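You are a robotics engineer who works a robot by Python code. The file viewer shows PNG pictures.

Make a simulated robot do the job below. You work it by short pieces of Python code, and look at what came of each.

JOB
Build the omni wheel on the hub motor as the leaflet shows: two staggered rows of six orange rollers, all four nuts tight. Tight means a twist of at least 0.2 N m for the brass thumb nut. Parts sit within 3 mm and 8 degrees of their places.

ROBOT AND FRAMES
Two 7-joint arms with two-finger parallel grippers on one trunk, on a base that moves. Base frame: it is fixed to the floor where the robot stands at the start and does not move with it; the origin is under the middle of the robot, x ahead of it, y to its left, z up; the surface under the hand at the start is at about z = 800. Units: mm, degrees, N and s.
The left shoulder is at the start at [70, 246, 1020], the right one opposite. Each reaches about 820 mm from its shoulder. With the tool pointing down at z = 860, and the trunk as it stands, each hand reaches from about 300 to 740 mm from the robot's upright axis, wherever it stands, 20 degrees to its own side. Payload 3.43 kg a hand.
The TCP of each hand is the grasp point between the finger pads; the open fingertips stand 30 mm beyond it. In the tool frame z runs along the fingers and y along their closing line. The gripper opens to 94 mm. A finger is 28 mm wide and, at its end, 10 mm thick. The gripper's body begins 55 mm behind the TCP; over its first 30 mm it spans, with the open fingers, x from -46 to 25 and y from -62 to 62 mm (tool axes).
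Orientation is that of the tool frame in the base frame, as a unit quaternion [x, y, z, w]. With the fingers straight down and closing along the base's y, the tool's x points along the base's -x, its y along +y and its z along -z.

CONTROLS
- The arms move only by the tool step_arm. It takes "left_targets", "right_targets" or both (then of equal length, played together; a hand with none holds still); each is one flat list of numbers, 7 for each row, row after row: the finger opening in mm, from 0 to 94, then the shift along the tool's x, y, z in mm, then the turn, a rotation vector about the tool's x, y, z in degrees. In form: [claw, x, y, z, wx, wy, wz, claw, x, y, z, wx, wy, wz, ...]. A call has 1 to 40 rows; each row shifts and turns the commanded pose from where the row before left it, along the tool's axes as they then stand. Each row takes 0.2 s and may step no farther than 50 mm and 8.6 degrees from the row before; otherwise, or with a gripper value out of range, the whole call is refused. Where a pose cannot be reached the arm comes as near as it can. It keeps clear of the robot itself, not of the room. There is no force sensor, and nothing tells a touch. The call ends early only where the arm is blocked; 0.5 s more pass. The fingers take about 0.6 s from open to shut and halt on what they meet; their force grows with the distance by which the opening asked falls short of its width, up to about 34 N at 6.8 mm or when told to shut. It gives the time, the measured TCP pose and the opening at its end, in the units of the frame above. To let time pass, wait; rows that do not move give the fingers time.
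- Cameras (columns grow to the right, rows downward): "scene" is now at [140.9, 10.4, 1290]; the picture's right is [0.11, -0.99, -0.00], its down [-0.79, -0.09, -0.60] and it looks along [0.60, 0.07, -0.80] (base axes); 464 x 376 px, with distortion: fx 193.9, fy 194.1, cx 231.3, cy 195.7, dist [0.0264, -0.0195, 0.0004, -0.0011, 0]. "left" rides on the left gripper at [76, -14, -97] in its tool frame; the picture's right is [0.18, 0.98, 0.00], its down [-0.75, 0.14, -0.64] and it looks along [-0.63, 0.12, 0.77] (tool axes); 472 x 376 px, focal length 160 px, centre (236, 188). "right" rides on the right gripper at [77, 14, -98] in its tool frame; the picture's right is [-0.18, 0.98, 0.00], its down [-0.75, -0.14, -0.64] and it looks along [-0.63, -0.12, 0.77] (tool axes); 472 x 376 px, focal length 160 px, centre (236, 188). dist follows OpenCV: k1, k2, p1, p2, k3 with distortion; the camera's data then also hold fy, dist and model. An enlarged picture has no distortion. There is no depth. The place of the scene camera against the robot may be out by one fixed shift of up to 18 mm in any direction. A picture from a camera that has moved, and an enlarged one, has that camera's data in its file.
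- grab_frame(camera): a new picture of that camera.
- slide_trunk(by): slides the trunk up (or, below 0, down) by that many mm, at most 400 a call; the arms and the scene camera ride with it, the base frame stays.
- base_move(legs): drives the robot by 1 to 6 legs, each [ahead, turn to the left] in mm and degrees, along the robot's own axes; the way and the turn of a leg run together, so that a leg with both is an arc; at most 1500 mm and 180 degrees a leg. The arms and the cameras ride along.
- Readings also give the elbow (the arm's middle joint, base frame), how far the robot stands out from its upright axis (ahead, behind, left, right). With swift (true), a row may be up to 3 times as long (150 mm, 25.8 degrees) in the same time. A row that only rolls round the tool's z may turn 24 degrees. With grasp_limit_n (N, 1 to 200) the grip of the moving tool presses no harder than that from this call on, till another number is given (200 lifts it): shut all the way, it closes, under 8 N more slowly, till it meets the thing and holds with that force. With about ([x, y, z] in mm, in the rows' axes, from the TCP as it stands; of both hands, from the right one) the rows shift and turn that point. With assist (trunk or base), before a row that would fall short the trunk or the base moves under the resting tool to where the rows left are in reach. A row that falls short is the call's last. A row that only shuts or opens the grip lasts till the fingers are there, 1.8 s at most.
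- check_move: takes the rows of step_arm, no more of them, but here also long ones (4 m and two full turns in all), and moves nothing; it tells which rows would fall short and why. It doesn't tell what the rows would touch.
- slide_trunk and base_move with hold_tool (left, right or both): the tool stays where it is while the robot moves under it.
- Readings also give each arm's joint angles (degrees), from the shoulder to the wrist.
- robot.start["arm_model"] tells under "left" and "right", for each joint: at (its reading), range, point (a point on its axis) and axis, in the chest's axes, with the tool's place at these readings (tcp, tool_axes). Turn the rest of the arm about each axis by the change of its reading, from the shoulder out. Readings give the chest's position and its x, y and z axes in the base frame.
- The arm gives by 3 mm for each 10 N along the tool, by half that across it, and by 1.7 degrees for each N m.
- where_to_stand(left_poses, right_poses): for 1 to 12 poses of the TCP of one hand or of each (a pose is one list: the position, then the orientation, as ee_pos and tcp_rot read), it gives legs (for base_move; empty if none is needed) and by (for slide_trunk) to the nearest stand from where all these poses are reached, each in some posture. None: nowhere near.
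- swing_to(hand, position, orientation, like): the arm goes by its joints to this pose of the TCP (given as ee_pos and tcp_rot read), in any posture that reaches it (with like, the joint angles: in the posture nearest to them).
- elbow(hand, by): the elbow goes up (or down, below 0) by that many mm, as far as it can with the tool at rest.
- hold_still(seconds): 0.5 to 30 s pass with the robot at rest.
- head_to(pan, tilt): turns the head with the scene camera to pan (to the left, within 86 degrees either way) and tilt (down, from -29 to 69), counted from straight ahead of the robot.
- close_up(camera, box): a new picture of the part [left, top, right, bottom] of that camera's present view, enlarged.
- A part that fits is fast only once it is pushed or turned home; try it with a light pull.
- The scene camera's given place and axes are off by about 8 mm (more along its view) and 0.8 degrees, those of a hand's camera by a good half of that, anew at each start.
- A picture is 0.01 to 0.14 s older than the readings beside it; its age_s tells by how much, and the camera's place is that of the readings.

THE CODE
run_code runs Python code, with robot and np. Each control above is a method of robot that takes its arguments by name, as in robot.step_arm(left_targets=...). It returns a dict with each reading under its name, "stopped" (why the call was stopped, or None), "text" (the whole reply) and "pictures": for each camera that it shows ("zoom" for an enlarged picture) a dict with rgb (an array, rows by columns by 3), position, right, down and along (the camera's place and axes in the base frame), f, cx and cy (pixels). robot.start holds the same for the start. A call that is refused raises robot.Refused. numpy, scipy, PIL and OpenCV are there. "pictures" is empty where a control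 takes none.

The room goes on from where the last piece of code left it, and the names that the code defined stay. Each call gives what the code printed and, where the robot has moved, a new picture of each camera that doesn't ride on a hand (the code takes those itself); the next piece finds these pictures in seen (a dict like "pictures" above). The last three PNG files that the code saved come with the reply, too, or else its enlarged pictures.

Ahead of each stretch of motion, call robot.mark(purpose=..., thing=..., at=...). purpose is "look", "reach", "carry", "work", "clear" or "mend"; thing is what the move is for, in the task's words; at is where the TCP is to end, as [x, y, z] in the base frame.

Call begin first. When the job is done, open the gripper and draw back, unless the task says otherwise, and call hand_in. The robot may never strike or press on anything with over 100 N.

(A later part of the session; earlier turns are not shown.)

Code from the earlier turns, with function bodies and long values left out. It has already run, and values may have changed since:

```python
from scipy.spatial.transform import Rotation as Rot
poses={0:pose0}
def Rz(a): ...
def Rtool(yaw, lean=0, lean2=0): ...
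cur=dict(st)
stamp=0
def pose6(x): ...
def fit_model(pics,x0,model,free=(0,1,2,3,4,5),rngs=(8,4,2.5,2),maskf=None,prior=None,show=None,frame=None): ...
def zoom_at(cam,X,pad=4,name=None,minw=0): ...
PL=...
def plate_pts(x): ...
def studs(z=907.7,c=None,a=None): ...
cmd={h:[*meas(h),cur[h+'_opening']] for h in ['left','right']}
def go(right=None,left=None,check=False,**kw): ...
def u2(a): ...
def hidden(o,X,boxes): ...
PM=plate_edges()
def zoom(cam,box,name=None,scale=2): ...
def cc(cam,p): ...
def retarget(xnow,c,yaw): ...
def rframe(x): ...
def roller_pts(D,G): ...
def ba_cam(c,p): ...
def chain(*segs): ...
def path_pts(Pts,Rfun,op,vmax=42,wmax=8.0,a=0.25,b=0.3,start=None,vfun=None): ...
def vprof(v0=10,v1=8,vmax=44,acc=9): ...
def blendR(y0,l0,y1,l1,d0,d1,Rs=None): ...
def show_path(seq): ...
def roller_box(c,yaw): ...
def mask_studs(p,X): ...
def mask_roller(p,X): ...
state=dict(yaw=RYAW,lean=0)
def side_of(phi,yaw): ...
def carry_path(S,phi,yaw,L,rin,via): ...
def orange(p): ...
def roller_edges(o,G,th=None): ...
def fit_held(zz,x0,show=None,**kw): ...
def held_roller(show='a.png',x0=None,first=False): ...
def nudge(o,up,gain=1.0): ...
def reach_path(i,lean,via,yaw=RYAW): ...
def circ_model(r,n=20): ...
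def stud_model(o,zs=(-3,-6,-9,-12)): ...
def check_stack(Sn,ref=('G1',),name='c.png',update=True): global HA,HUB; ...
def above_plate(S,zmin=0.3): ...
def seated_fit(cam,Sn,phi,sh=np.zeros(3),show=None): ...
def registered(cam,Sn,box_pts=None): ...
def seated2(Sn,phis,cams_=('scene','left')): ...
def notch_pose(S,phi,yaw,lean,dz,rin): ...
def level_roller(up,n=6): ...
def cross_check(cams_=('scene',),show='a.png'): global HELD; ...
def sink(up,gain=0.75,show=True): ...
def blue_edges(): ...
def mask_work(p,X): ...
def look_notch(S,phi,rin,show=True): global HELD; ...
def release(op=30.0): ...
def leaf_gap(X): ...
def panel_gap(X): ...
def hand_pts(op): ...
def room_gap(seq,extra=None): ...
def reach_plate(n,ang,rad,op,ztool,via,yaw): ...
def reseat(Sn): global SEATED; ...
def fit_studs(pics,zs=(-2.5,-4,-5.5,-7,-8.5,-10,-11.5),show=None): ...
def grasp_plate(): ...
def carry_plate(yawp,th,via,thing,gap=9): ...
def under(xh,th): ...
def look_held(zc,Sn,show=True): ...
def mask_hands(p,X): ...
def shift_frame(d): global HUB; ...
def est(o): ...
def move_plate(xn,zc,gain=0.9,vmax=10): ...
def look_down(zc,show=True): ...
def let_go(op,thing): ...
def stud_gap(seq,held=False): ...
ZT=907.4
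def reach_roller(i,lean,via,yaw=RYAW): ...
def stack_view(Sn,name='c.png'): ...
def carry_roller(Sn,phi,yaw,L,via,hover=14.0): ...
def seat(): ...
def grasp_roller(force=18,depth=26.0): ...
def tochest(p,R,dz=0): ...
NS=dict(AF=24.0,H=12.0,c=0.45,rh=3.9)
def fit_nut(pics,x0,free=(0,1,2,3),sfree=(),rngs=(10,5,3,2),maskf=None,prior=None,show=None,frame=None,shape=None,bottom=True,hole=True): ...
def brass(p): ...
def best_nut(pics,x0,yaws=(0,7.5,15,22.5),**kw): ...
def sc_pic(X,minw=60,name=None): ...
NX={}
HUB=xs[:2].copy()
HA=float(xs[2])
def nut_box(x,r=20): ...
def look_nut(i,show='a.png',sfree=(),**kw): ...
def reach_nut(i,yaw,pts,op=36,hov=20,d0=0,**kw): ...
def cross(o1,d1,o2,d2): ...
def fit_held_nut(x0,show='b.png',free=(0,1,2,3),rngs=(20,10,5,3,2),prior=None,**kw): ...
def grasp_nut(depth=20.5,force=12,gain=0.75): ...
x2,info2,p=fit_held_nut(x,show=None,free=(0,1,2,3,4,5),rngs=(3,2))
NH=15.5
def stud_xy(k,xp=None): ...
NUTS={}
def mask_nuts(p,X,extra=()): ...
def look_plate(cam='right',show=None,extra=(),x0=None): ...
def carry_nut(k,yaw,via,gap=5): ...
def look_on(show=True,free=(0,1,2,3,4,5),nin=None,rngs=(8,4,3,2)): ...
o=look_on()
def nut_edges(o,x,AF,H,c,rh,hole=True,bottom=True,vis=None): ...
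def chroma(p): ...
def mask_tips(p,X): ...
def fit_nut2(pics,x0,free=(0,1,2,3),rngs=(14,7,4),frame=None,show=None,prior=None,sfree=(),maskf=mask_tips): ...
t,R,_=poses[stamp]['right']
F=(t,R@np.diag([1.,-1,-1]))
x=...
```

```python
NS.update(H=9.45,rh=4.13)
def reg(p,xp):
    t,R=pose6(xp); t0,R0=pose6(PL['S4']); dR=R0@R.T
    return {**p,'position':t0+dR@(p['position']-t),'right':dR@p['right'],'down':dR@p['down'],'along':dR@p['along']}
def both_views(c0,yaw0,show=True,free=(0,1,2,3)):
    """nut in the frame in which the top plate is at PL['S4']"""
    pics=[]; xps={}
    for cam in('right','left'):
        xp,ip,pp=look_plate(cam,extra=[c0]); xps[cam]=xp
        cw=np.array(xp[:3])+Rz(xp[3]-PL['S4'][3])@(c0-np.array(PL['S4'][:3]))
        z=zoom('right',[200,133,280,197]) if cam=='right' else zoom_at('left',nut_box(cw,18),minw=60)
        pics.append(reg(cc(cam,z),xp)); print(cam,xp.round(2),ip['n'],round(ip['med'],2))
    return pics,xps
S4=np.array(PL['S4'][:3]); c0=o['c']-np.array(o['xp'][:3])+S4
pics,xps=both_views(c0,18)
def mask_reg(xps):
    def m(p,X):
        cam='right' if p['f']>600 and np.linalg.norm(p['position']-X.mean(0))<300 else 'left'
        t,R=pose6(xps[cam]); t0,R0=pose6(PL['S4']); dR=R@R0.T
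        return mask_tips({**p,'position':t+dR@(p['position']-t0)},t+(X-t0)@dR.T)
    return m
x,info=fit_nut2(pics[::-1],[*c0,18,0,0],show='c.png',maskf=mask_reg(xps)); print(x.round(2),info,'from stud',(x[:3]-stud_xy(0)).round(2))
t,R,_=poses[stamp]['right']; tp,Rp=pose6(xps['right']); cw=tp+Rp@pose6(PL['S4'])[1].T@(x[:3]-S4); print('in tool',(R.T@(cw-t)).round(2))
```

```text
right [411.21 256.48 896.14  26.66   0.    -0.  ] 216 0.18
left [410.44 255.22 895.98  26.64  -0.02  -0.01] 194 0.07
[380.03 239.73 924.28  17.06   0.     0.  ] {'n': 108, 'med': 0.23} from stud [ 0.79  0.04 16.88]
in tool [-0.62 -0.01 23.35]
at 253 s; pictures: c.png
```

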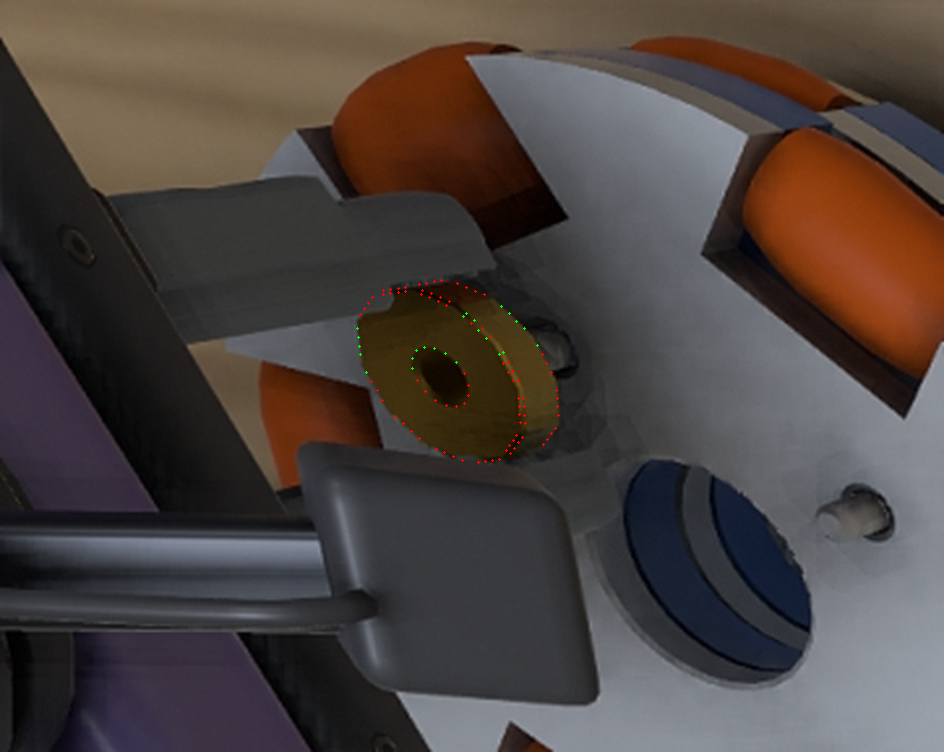

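```python
def look_on(show=True,nin=None,rngs=(14,7,4),free=(0,1,2,3),quiet=False):
    k=state['k']; t,R,_=poses[stamp]['right']; F=(t,R@np.diag([1.,-1,-1]))
    pn=cc('right',zoom('right',[200,130,280,194]))
    x,info=fit_nut2([pn],state['nin'] if nin is None else nin,free=free,rngs=rngs,frame=F,show='a.png' if show else None)
    c=t+R@(x[:3]*[1,-1,-1])
    xp,ip,pp=look_plate(show='b.png' if show else None,extra=[c]); s=stud_xy(k,xp); state['xp']=xp
    ax=R.T@(s-t); d=c-s; Rn=F[1]@pose6(x)[1]; yn=np.degrees(np.arctan2(Rn[1,0],Rn[0,0]))
    ty=np.degrees(np.arctan2(R[1,1],R[0,1]))-90
    # height of the nut's top if it is on the stud's axis: where the camera's ray through its centre passes the axis
    cr,_=cross(pn['position'],c-pn['position'],s,np.array([0,0,1.]))
    if not quiet:
        print('nut in tool',x.round(2),info,'| plate',xp[:4].round(2),ip['n'],round(ip['med'],2))
        print('nut top - stud top',d.round(2),'| over plate %.2f (on axis %.2f)'%(c[2]-xp[2],cr[2]-xp[2]),'| stud in tool',ax.round(2),'| tool - plate yaw %.2f'%((ty-xp[3])%360))
    return dict(x=x,c=c,s=s,d=d,ax=ax,xp=xp,ok=info['med']<0.4 and info['n']>50 and ip['med']<0.35 and ip['n']>50,pn=pn,pp=pp,h=cr[2]-xp[2],yn=yn,ty=ty,tz=t[2]-xp[2])
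state['nin']=np.array([-0.6,0,-23.3,-0.3,0,0])
p0,R0,_=cmd['right']; d=np.array([-0.6,0,0])
go([(p0+d+[0,0,-z_],R0,0) for z_ in(0.7,2.5,4)])
o=look_on()
```

```text
right t 254.1 pos [378.6 239.5 945.4] err [ 0.1 -0.1  0.7] [ 0.08 -0.48 -0.27] open 23.5 q [  85.   23.   78.  108.  -72.  -93. -149.]
nut in tool [ -0.51  -1.25 -23.59  -0.56   0.     0.  ] {'n': 85, 'med': 0.17} | plate [412.02 256.01 896.38  26.63] 216 0.2
nut top - stud top [ 0.18 -0.06 13.44] | over plate 25.44 (on axis 25.57) | stud in tool [-0.39  0.98 37.03] | tool - plate yaw 261.09
at 254 s; pictures: scene, a.png, b.png
```

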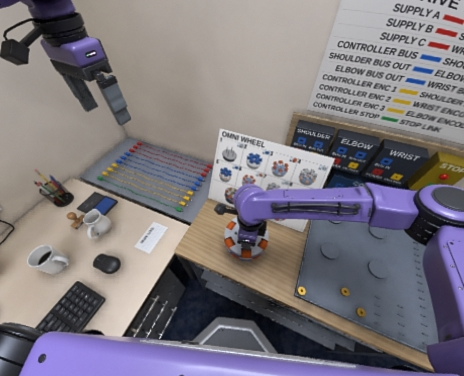

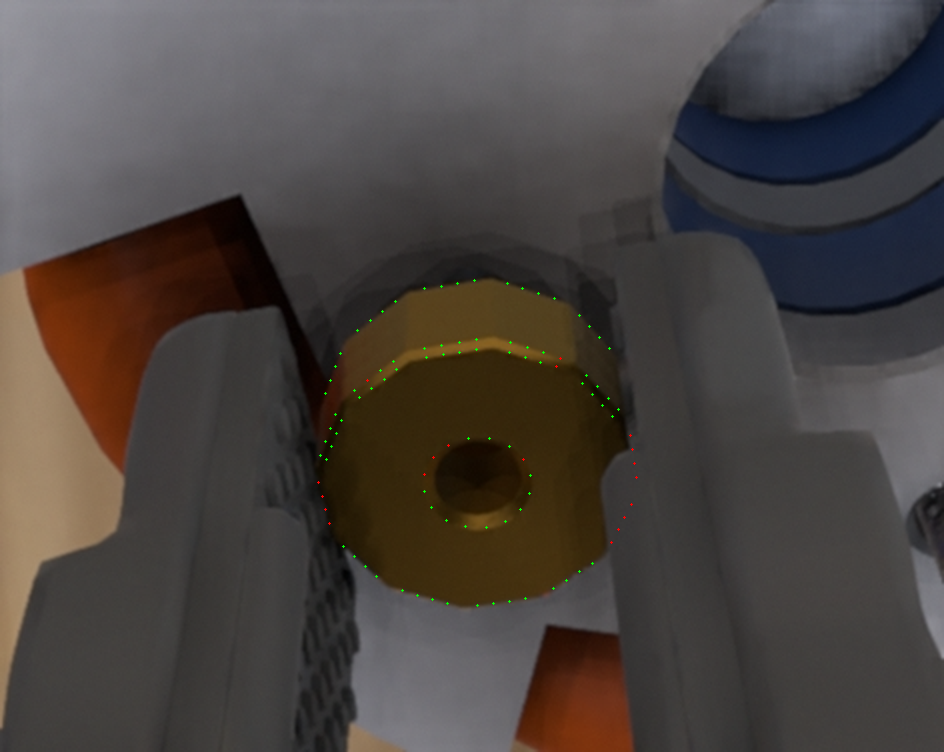

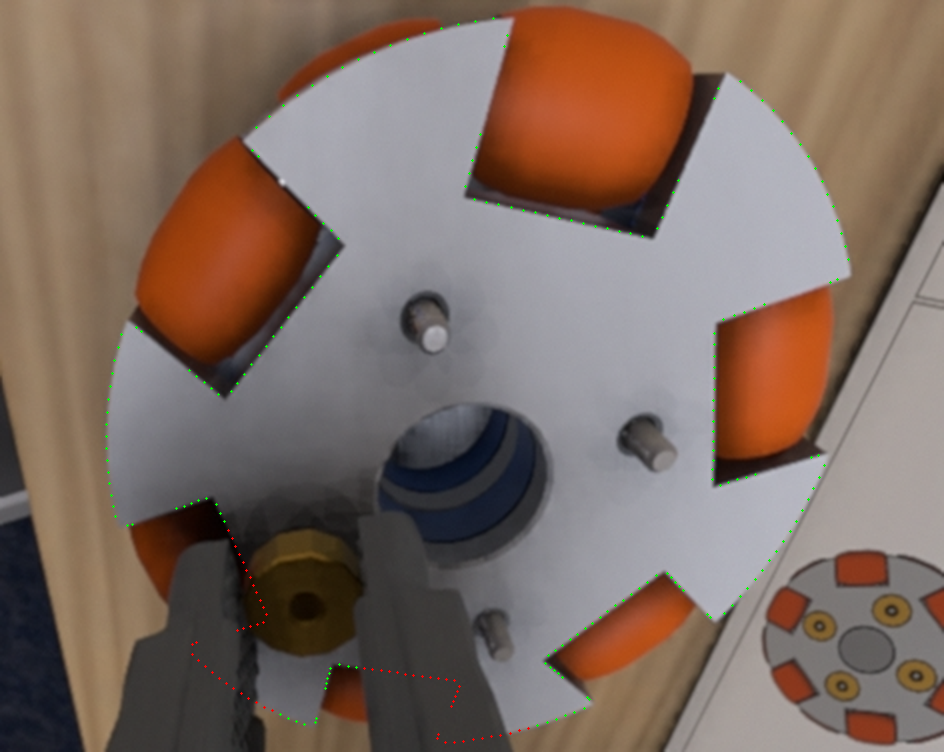

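```python
t,R,_=poses[stamp]['right']
print(p['stamp'],poses[p['stamp']]['right'][1].T@(p['position']-poses[p['stamp']]['right'][0]))
for _ in range(3):
    x,info=fit_nut2([o['pn']],[0,0,-23,0,0,0],frame=(t,R@np.diag([1.,-1,-1]))); print(x.round(2),info)
print(o['pn']['f'],o['pn']['cx'],o['pn']['cy'],p['f'],p['cx'],p['cy'])
```

```text
104 [ 79.455  11.739 -96.732]
[ -0.53  -0.01 -23.22  -0.51   0.     0.  ] {'n': 85, 'med': 0.16}
[ -0.53  -0.01 -23.22  -0.51   0.     0.  ] {'n': 85, 'med': 0.16}
[ -0.53  -0.01 -23.22  -0.51   0.     0.  ] {'n': 85, 'med': 0.16}
940.9 212.5 340.8 940.9 212.5 323.1
at 254 s; pictures: none, as the robot has not moved
```

```python
def look_on(show=True,nin=None,rngs=(14,7,4),free=(0,1,2,3),quiet=False):
    k=state['k']; pn=cc('right',zoom('right',[200,130,280,194])); t,R,_=poses[stamp]['right']; F=(t,R@np.diag([1.,-1,-1]))
    x,info=fit_nut2([pn],state['nin'] if nin is None else nin,free=free,rngs=rngs,frame=F,show='a.png' if show else None)
    c=t+R@(x[:3]*[1,-1,-1])
    xp,ip,pp=look_plate(show='b.png' if show else None,extra=[c]); s=stud_xy(k,xp); state['xp']=xp
    ax=R.T@(s-t); d=c-s; Rn=F[1]@pose6(x)[1]; yn=np.degrees(np.arctan2(Rn[1,0],Rn[0,0]))
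    ty=np.degrees(np.arctan2(R[1,1],R[0,1]))-90
    cr,_=cross(pn['position'],c-pn['position'],s,np.array([0,0,1.]))
    if not quiet:
        print('nut in tool',x.round(2),info,'| plate',xp[:4].round(2),ip['n'],round(ip['med'],2))
        print('nut top - stud top',d.round(2),'| over plate %.2f (on axis %.2f)'%(c[2]-xp[2],cr[2]-xp[2]),'| stud in tool',ax.round(2),'| tool - plate yaw %.2f'%((ty-xp[3])%360))
    return dict(x=x,c=c,s=s,d=d,ax=ax,xp=xp,ok=info['med']<0.4 and info['n']>50 and ip['med']<0.35 and ip['n']>50,pn=pn,pp=pp,h=cr[2]-xp[2],yn=yn,ty=ty,tz=t[2]-xp[2])
def fit_held_nut(x0,show='b.png',free=(0,1,2,3),rngs=(20,10,5)):
    p=cc('right',zoom('right',[200,130,280,194])); t,R,_=poses[stamp]['right']
    x,info=fit_nut2([p],x0,free=free,rngs=rngs,frame=(t,R@np.diag([1.,-1,-1])),show=show); return x,info,p
o=look_on(show=False)
p0,R0,_=cmd['right']
go([(p0+[0,0,-z_],R0,0) for z_ in(1.5,3)])
o=look_on()
```

```text
nut in tool [ -0.54  -0.   -23.25  -0.57   0.     0.  ] {'n': 83, 'med': 0.17} | plate [412.02 255.99 896.41  26.63] 216 0.19
nut top - stud top [ 0.18 -0.06 13.39] | over plate 25.39 (on axis 25.52) | stud in tool [-0.41 -0.25 36.63] | tool - plate yaw 261.04
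right t 254.8 pos [378.5 240.  942.1] err [-0.   0.4  0.4] [ 0.14 -0.39 -0.27] open 23.5 q [  85.   23.   77.  108.  -72.  -93. -150.]
nut in tool [ -0.53  -0.   -23.24  -0.42   0.     0.  ] {'n': 88, 'med': 0.17} | plate [411.17 256.83 896.2   26.62] 213 0.2
nut top - stud top [ 0.5   0.07 11.19] | over plate 23.19 (on axis 23.22) | stud in tool [-0.45 -0.58 34.42] | tool - plate yaw 261.09
at 255 s; pictures: scene, a.png, b.png
```

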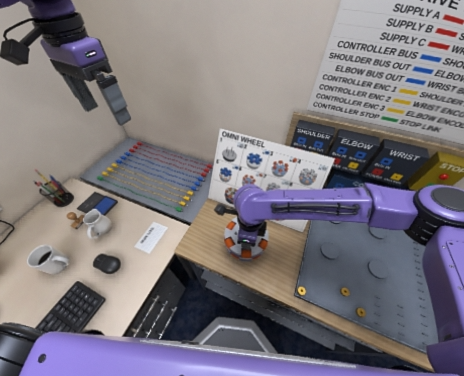

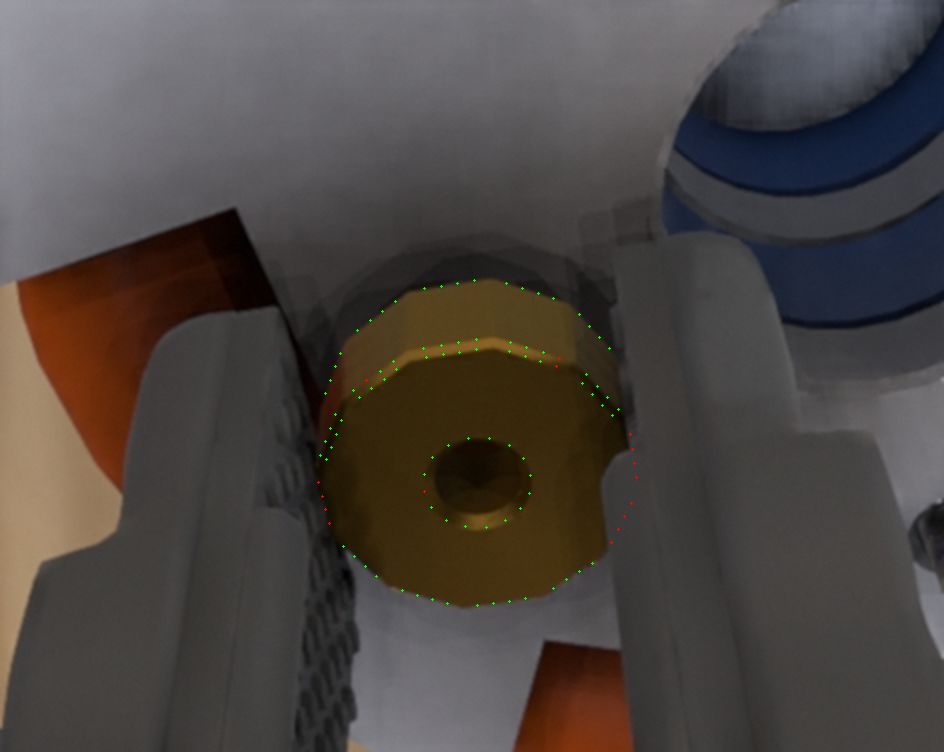

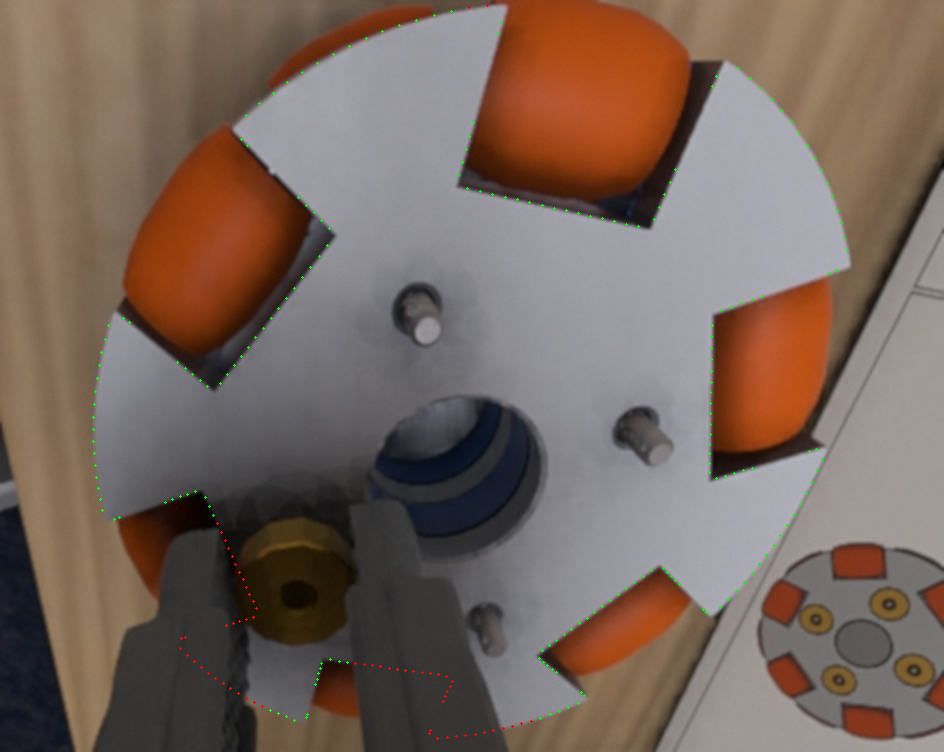

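```python
p0,R0,_=cmd['right']; d=-0.6*np.r_[o['d'][:2],0]
go([(p0+d+[0,0,-z_],R0,0) for z_ in(1.3,2.5)])
o=look_on(); zl=zoom_at('left',nut_box(o['c'],20),minw=60,name='c.png')
```

```text
right t 255.5 pos [379.  239.5 939.4] err [ 0.8 -0.1  0.2] [ 0.08 -0.48 -0.27] open 23.5 q [  84.   23.   77.  108.  -72.  -92. -150.]
nut in tool [ -0.72   0.02 -23.46  -0.25   0.     0.  ] {'n': 90, 'med': 0.46} | plate [411.65 255.91 895.95  26.65] 214 0.2
nut top - stud top [ 0.3  -0.12  8.52] | over plate 20.52 (on axis 20.77) | stud in tool [-0.5  -0.32 31.97] | tool - plate yaw 261.07
at 256 s; pictures: scene, a.png, b.png, c.png
```

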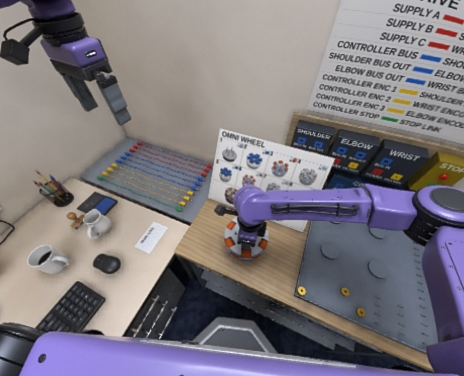

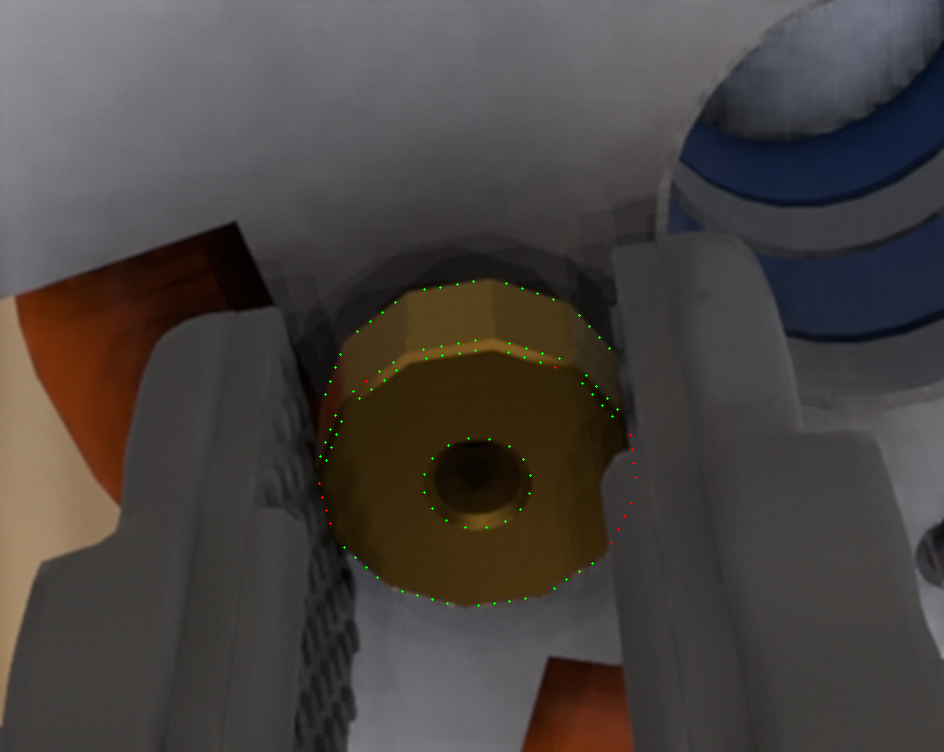

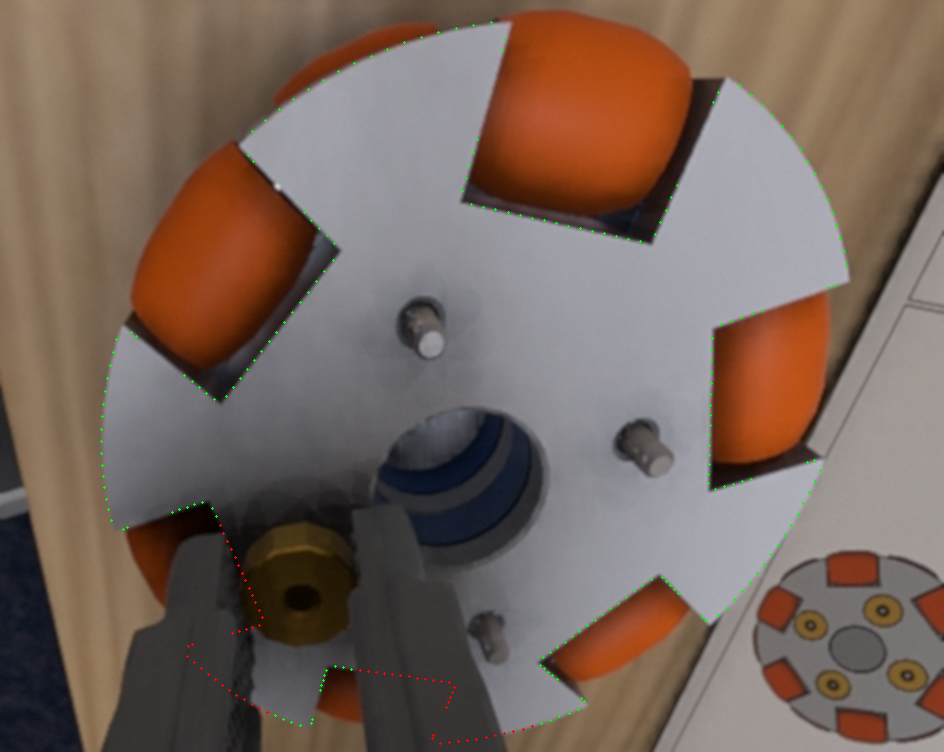

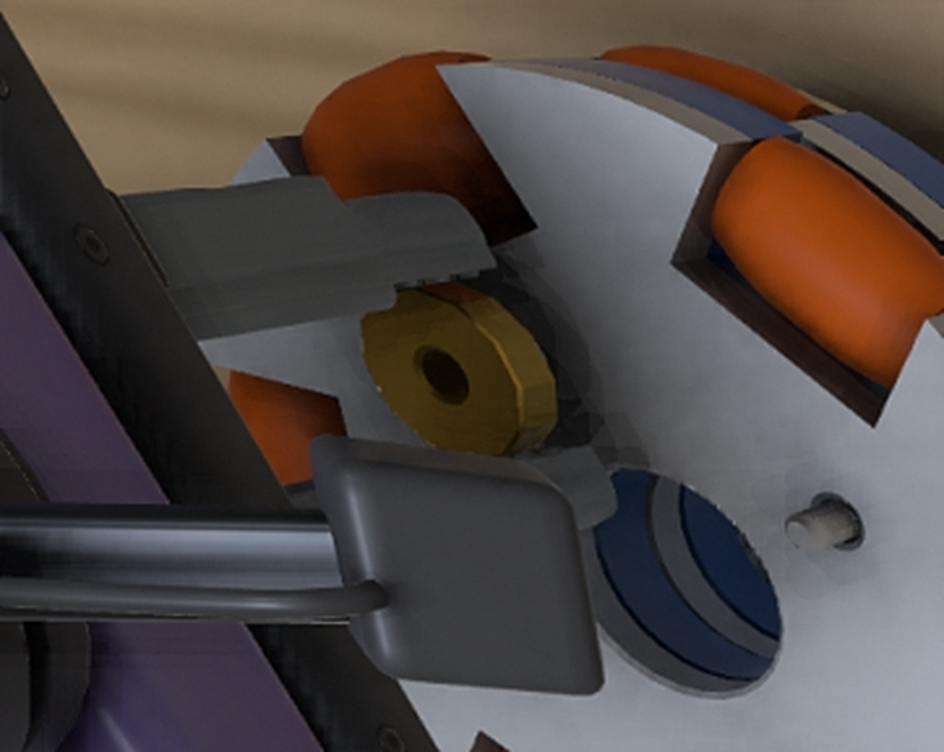

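```python
p0,R0,_=cmd['right']; d=-0.5*np.r_[o['d'][:2],0]
go([(p0+d+[0,0,-z_],R0,0) for z_ in(1.3,2.5)])
o=look_on()
```

```text
right t 256.1 pos [378.6 239.2 939.4] err [ 0.5 -0.4  2.7] [-0.04 -0.25 -0.18] open 23.6 q [  84.   23.   77.  108.  -72.  -92. -150.]
nut in tool [ -0.52  -0.   -23.78  -0.26   0.     0.  ] {'n': 90, 'med': 0.28} | plate [410.96 256.06 896.64  26.64] 214 0.2
nut top - stud top [0.07 0.25 6.79] | over plate 18.79 (on axis 18.44) | stud in tool [-0.74 -0.18 30.57] | tool - plate yaw 261.07
at 256 s; pictures: scene, a.png, b.png
```

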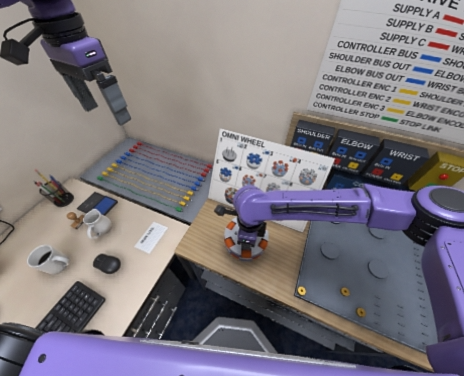

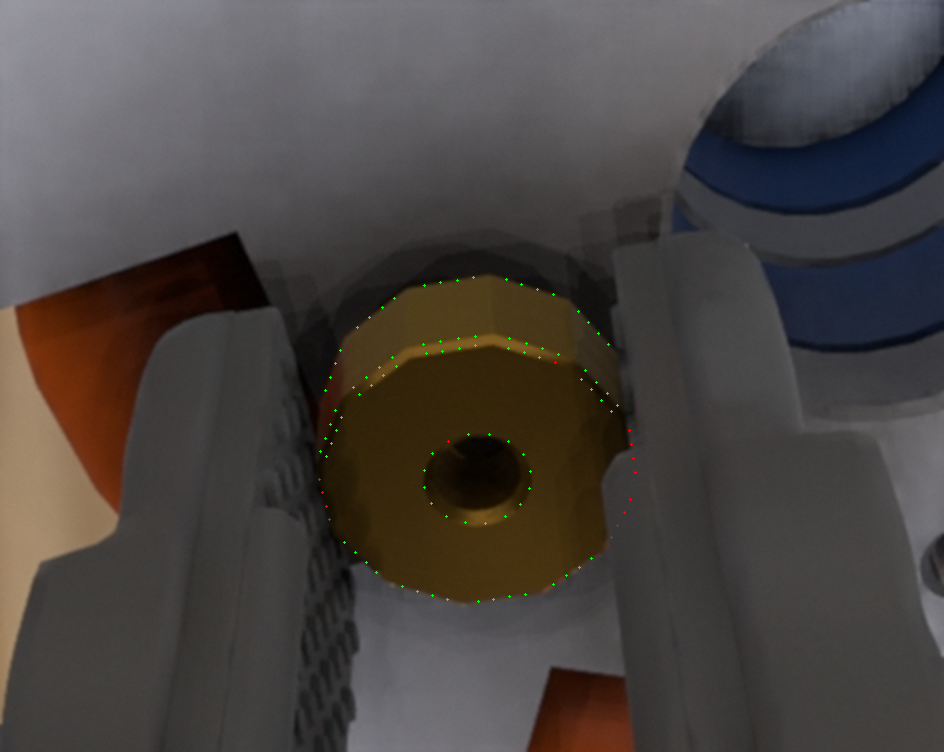

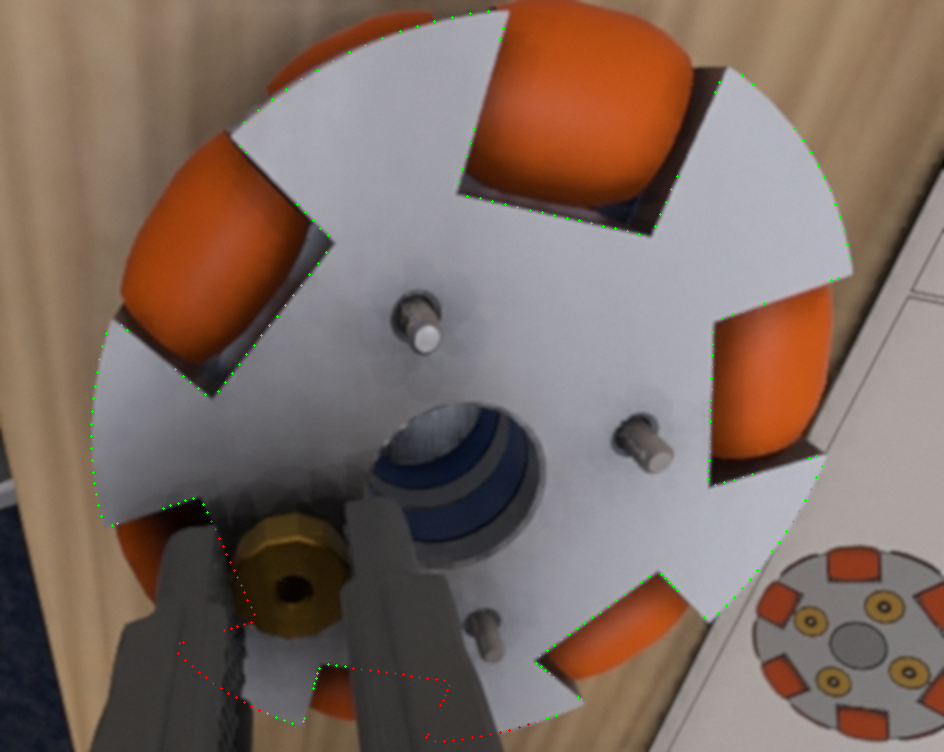

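```python
def roll_rows(total,vmax=23.9):
    n=int(np.ceil((abs(total)+vmax*0.9)/vmax)); n=max(n,2); w=np.ones(n); w[0]=0.55; w[-1]=0.55
    return total*w/w.sum()
def turn(deg,op,dz=0.0,pre=(),post=(),**kw):
    """deg>0: clockwise from above"""
    p0,R0,_=pre[-1] if pre else cmd['right']; a=np.cumsum(roll_rows(deg))
    seq=[(p0-[0,0,dz*x_/deg],R0@Rot.from_euler('z',x_,degrees=True).as_matrix(),op) for x_ in a]
    r=go(list(pre)+seq+[(seq[-1][0],seq[-1][1],o_) for o_ in post],**kw); state['yaw']-=deg; return r
robot.mark(purpose='work',thing='brass thumb nut',at=list(map(float,cmd['right'][0]-[0,0,3])))
h0=o['h']; state['nin']=o['x']
try: turn(120,0,dz=0.4)
except robot.Refused as e:
    print('refused:',e); turn(120,0)
o=look_on()
```

```text
right t 258.1 pos [378.9 238.8 939. ] err [ 0.8 -0.8  2.7] [ 0.08 -0.35 -0.4 ] open 23.5 q [ 95.  20.  66. 107. -70. -80. -34.]
nut in tool [ -0.19  -0.05 -23.13  -0.22   0.     0.  ] {'n': 84, 'med': 0.19} | plate [410.91 255.75 895.86  26.52] 222 0.21
nut top - stud top [ 0.4  -0.19  7.14] | over plate 19.14 (on axis 18.47) | stud in tool [-0.68 -0.03 30.27] | tool - plate yaw 141.10
at 258 s; pictures: scene, a.png, b.png
```

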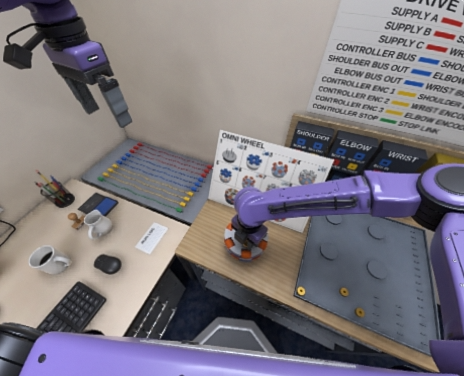

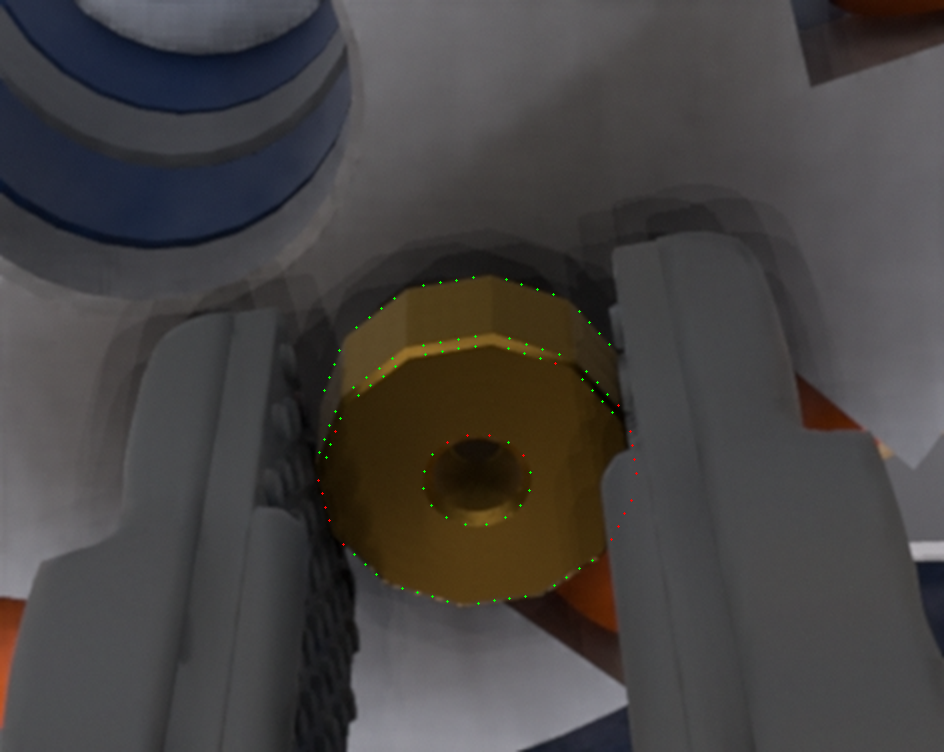

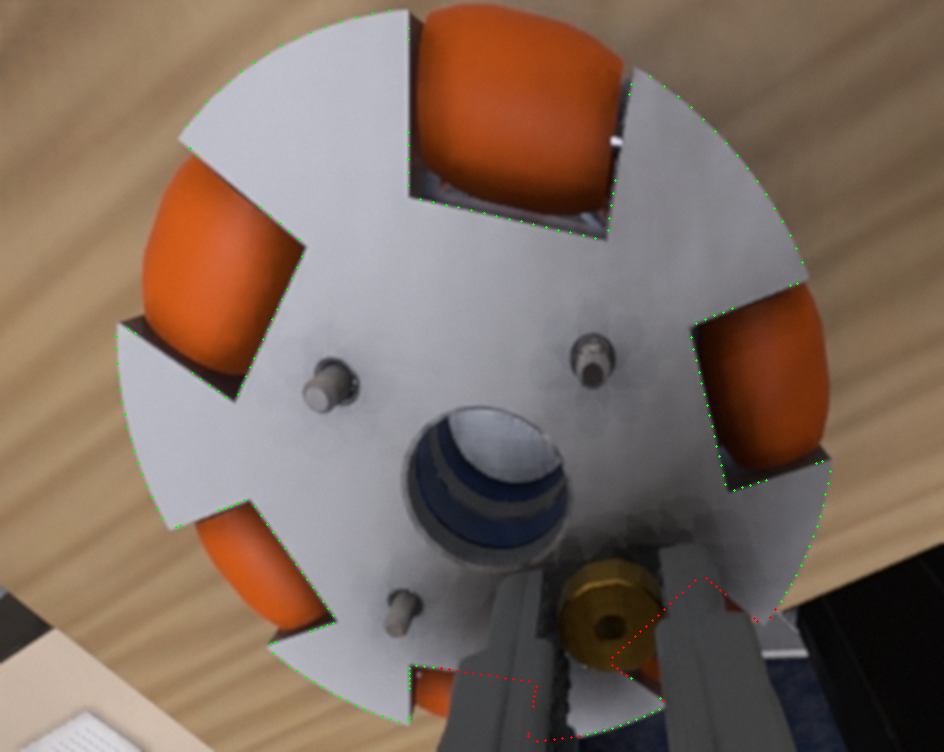

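```python
state['nin']=o['x']; turn(180,0,dz=0.5); o=look_on(); print(cur["right joints allow a turn about the tool's z of"])
```

```text
right t 260.5 pos [379.  238.9 937.5] err [ 0.9 -0.7  1.7] [ 0.09 -0.24 -0.4 ] open 23.5 q [116.   6.  46. 108. -56. -53. 134.]
nut in tool [ -0.2   -0.04 -22.73   0.16   0.     0.  ] {'n': 90, 'med': 0.25} | plate [411.62 255.99 895.8   26.51] 174 0.17
nut top - stud top [-0.4   0.33  6.43] | over plate 18.43 (on axis 17.70) | stud in tool [-0.65 -0.22 29.17] | tool - plate yaw 321.09
[70.0, -320.0]
at 260 s; pictures: scene, a.png, b.png
```

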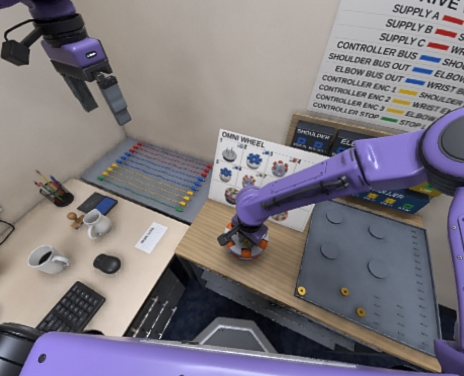

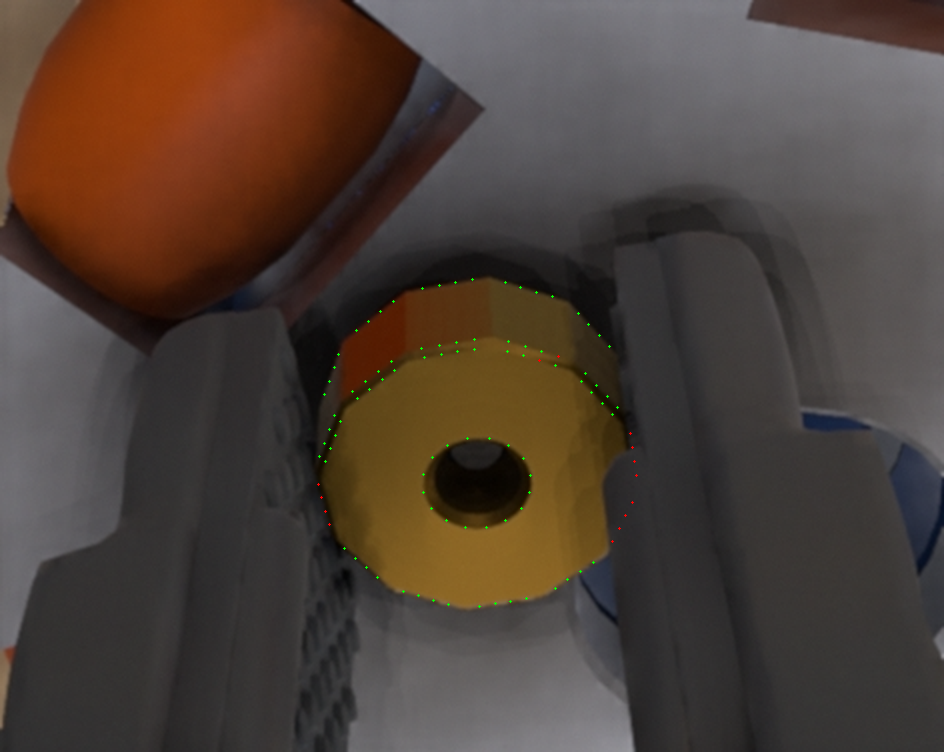

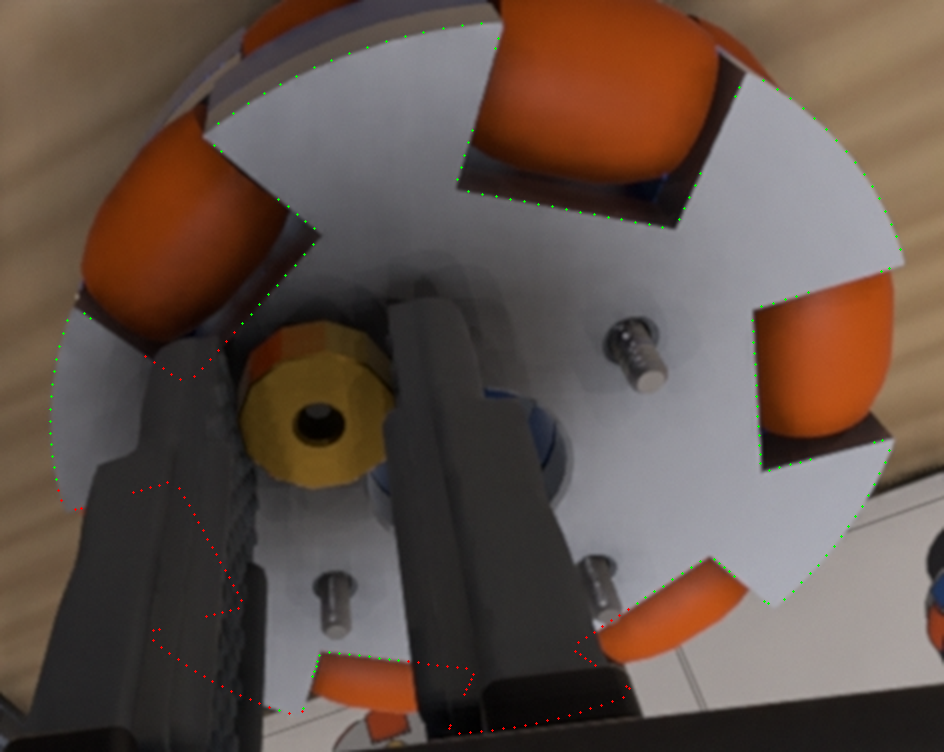

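```python
p0,R0,_=cmd['right']
turn(-300,32,pre=[(p0,R0,32)])
state['nin']=np.array([-0.5,0,-22,0,0,0]); o=look_on()
```

```text
right t 264.4 pos [378.9 238.8 935.3] err [ 0.8 -0.8 -0.5] [ 0.19 -0.13 -0.18] open 31.8 q [  84.   23.   77.  108.  -73.  -92. -150.]
nut in tool [  0.08   0.28 -21.83   0.51   0.     0.  ] {'n': 105, 'med': 0.27} | plate [410.93 255.61 895.82  26.59] 214 0.19
nut top - stud top [0.07 0.34 6.09] | over plate 18.09 (on axis 17.61) | stud in tool [-0.23 -0.47 27.92] | tool - plate yaw 261.18
at 264 s; pictures: scene, a.png, b.png
```

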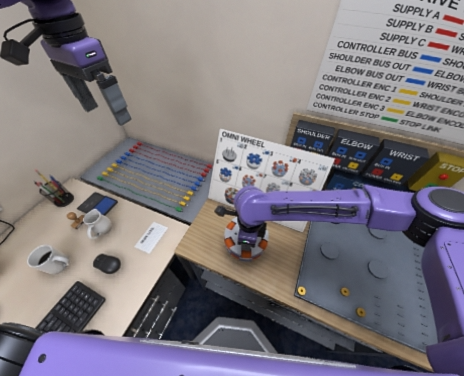

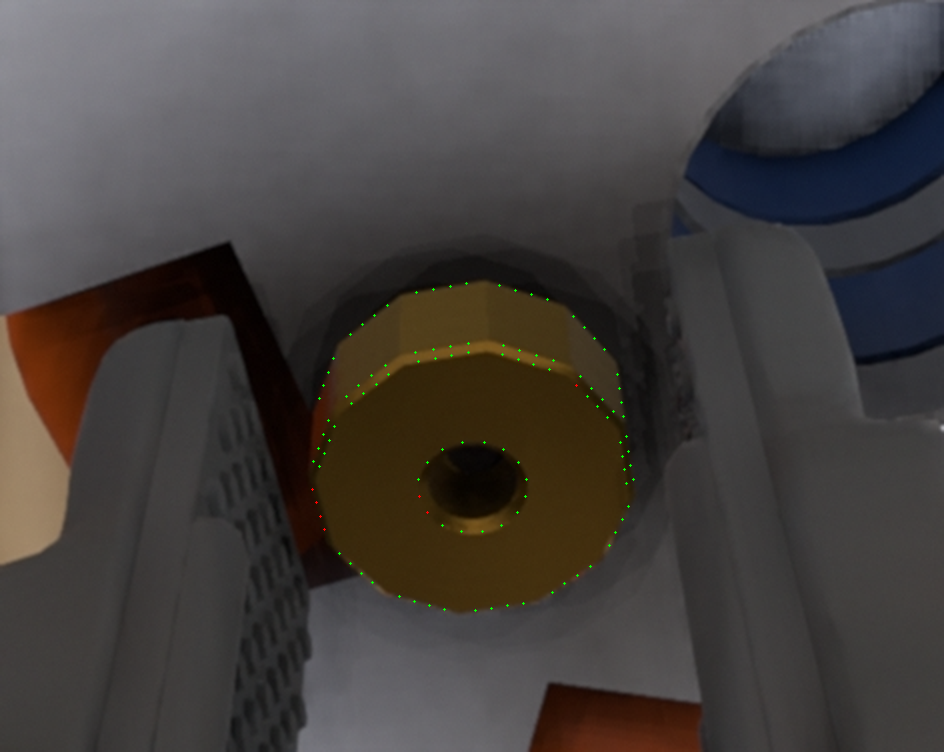

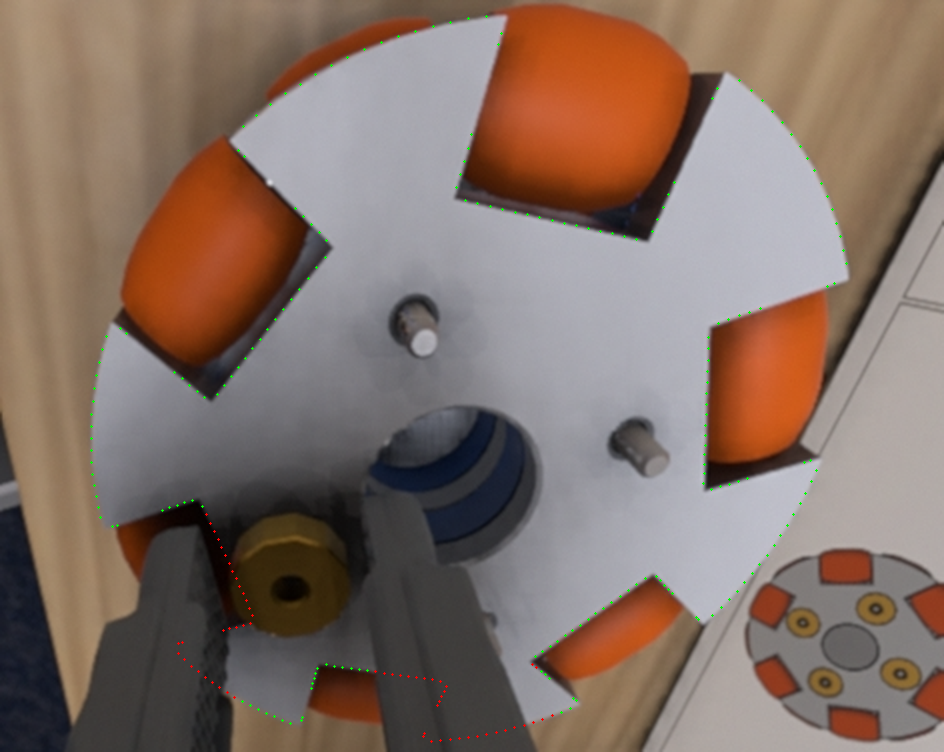

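```python
p0,R0,_=cmd['right']
turn(330,0,dz=0.9,pre=[(p0,R0,0)],grasp_limit_n=6)
state['nin']=o['x']; o=look_on()
```

```text
right t 269.2 pos [378.6 240.6 934.1] err [ 0.5  1.  -0.8] [ 0.11 -0.04  0.06] open 24.2 q [120.   2.  42. 107. -52. -48. 159.]
nut in tool [ -0.01  -0.02 -20.28   2.97   0.     0.  ] {'n': 91, 'med': 0.17} | plate [411.02 257.32 896.54  26.61] 200 0.23
nut top - stud top [-0.22  0.43  5.36] | over plate 17.36 (on axis 16.67) | stud in tool [-0.47 -0.16 25.64] | tool - plate yaw 291.39
at 269 s; pictures: scene, a.png, b.png
```

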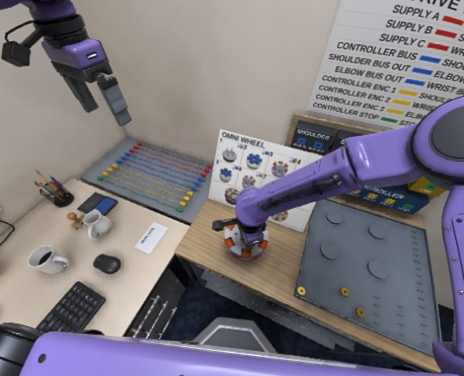

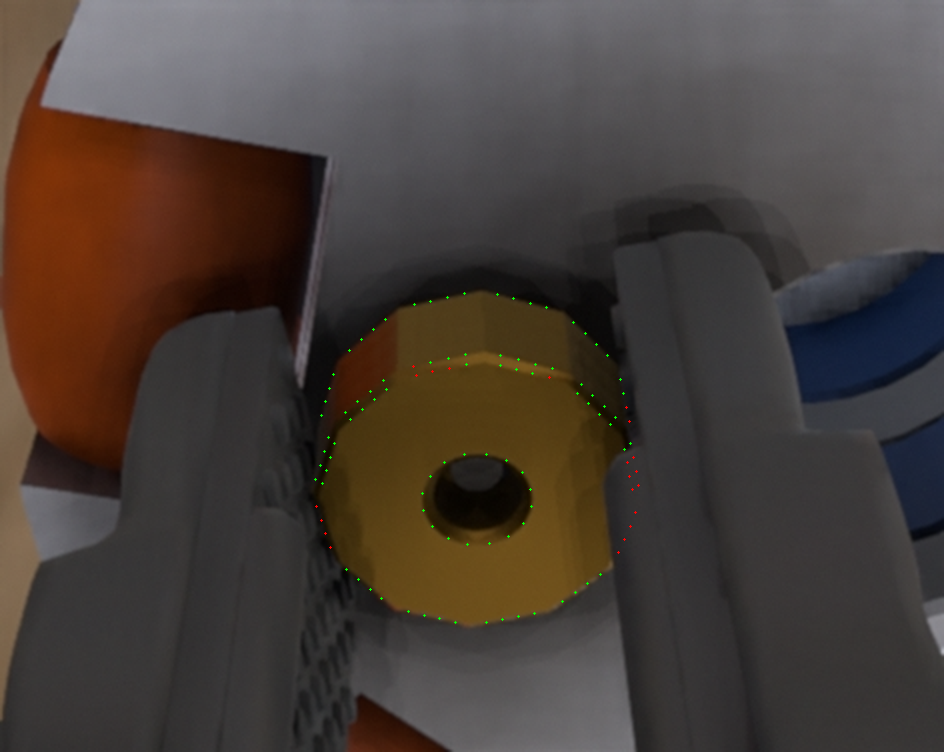

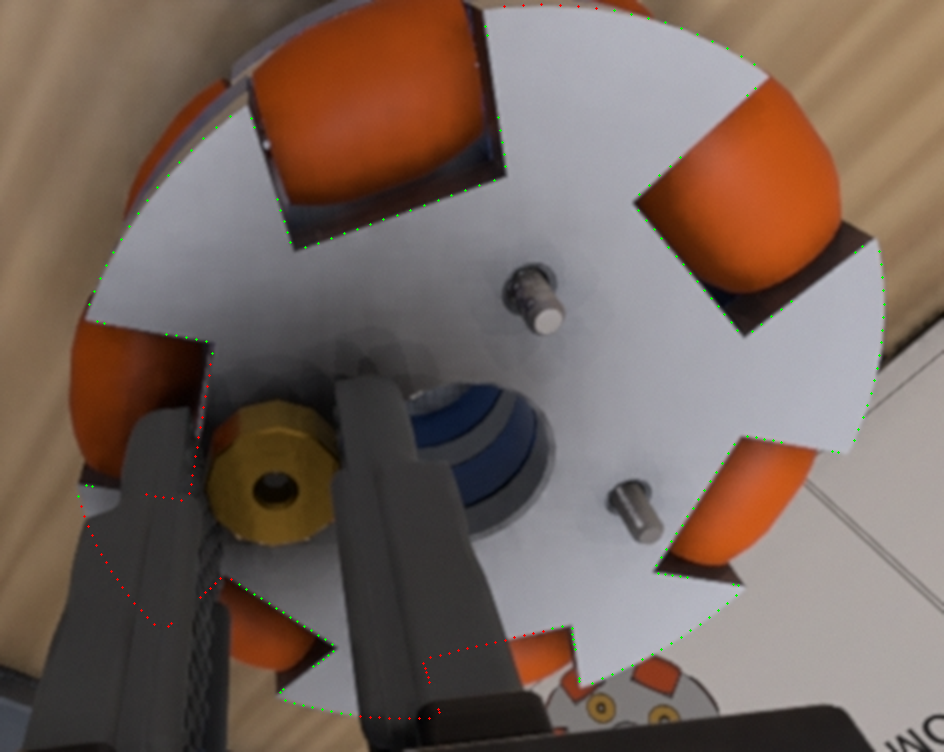

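```python
def regrip(back,force,op=32,dz=0.0,dxy=(0,0)):
    p0,R0,_=cmd['right']; a=np.cumsum(roll_rows(back)); d=np.r_[dxy,dz]
    seq=[(p0,R0,op)]+[(p0+d*x_/back,R0@Rot.from_euler('z',-x_,degrees=True).as_matrix(),op) for x_ in a]
    seq.append((seq[-1][0],seq[-1][1],0)); state['yaw']+=back; return seq
pre=regrip(333,6,dz=0.5)
turn(165,0,dz=0.45,pre=pre,grasp_limit_n=6)
state['nin']=np.array([-0.2,0,-21,0,0,0]); o=look_on()
```

```text
right t 276.1 pos [378.3 240.7 934.8] err [ 0.2  1.1 -0.2] [ 0.2 -0.1 -0.1] open 23.7 q [100.  18.  62. 108. -67. -74.   6.]
nut in tool [  0.61  -0.04 -21.76  -0.27   0.     0.  ] {'n': 88, 'med': 0.26} | plate [411.22 257.15 896.26  26.55] 192 0.18
nut top - stud top [ 0.08 -0.41  5.18] | over plate 17.18 (on axis 16.58) | stud in tool [ 0.24 -0.12 26.93] | tool - plate yaw 99.39
at 276 s; pictures: scene, a.png, b.png
```

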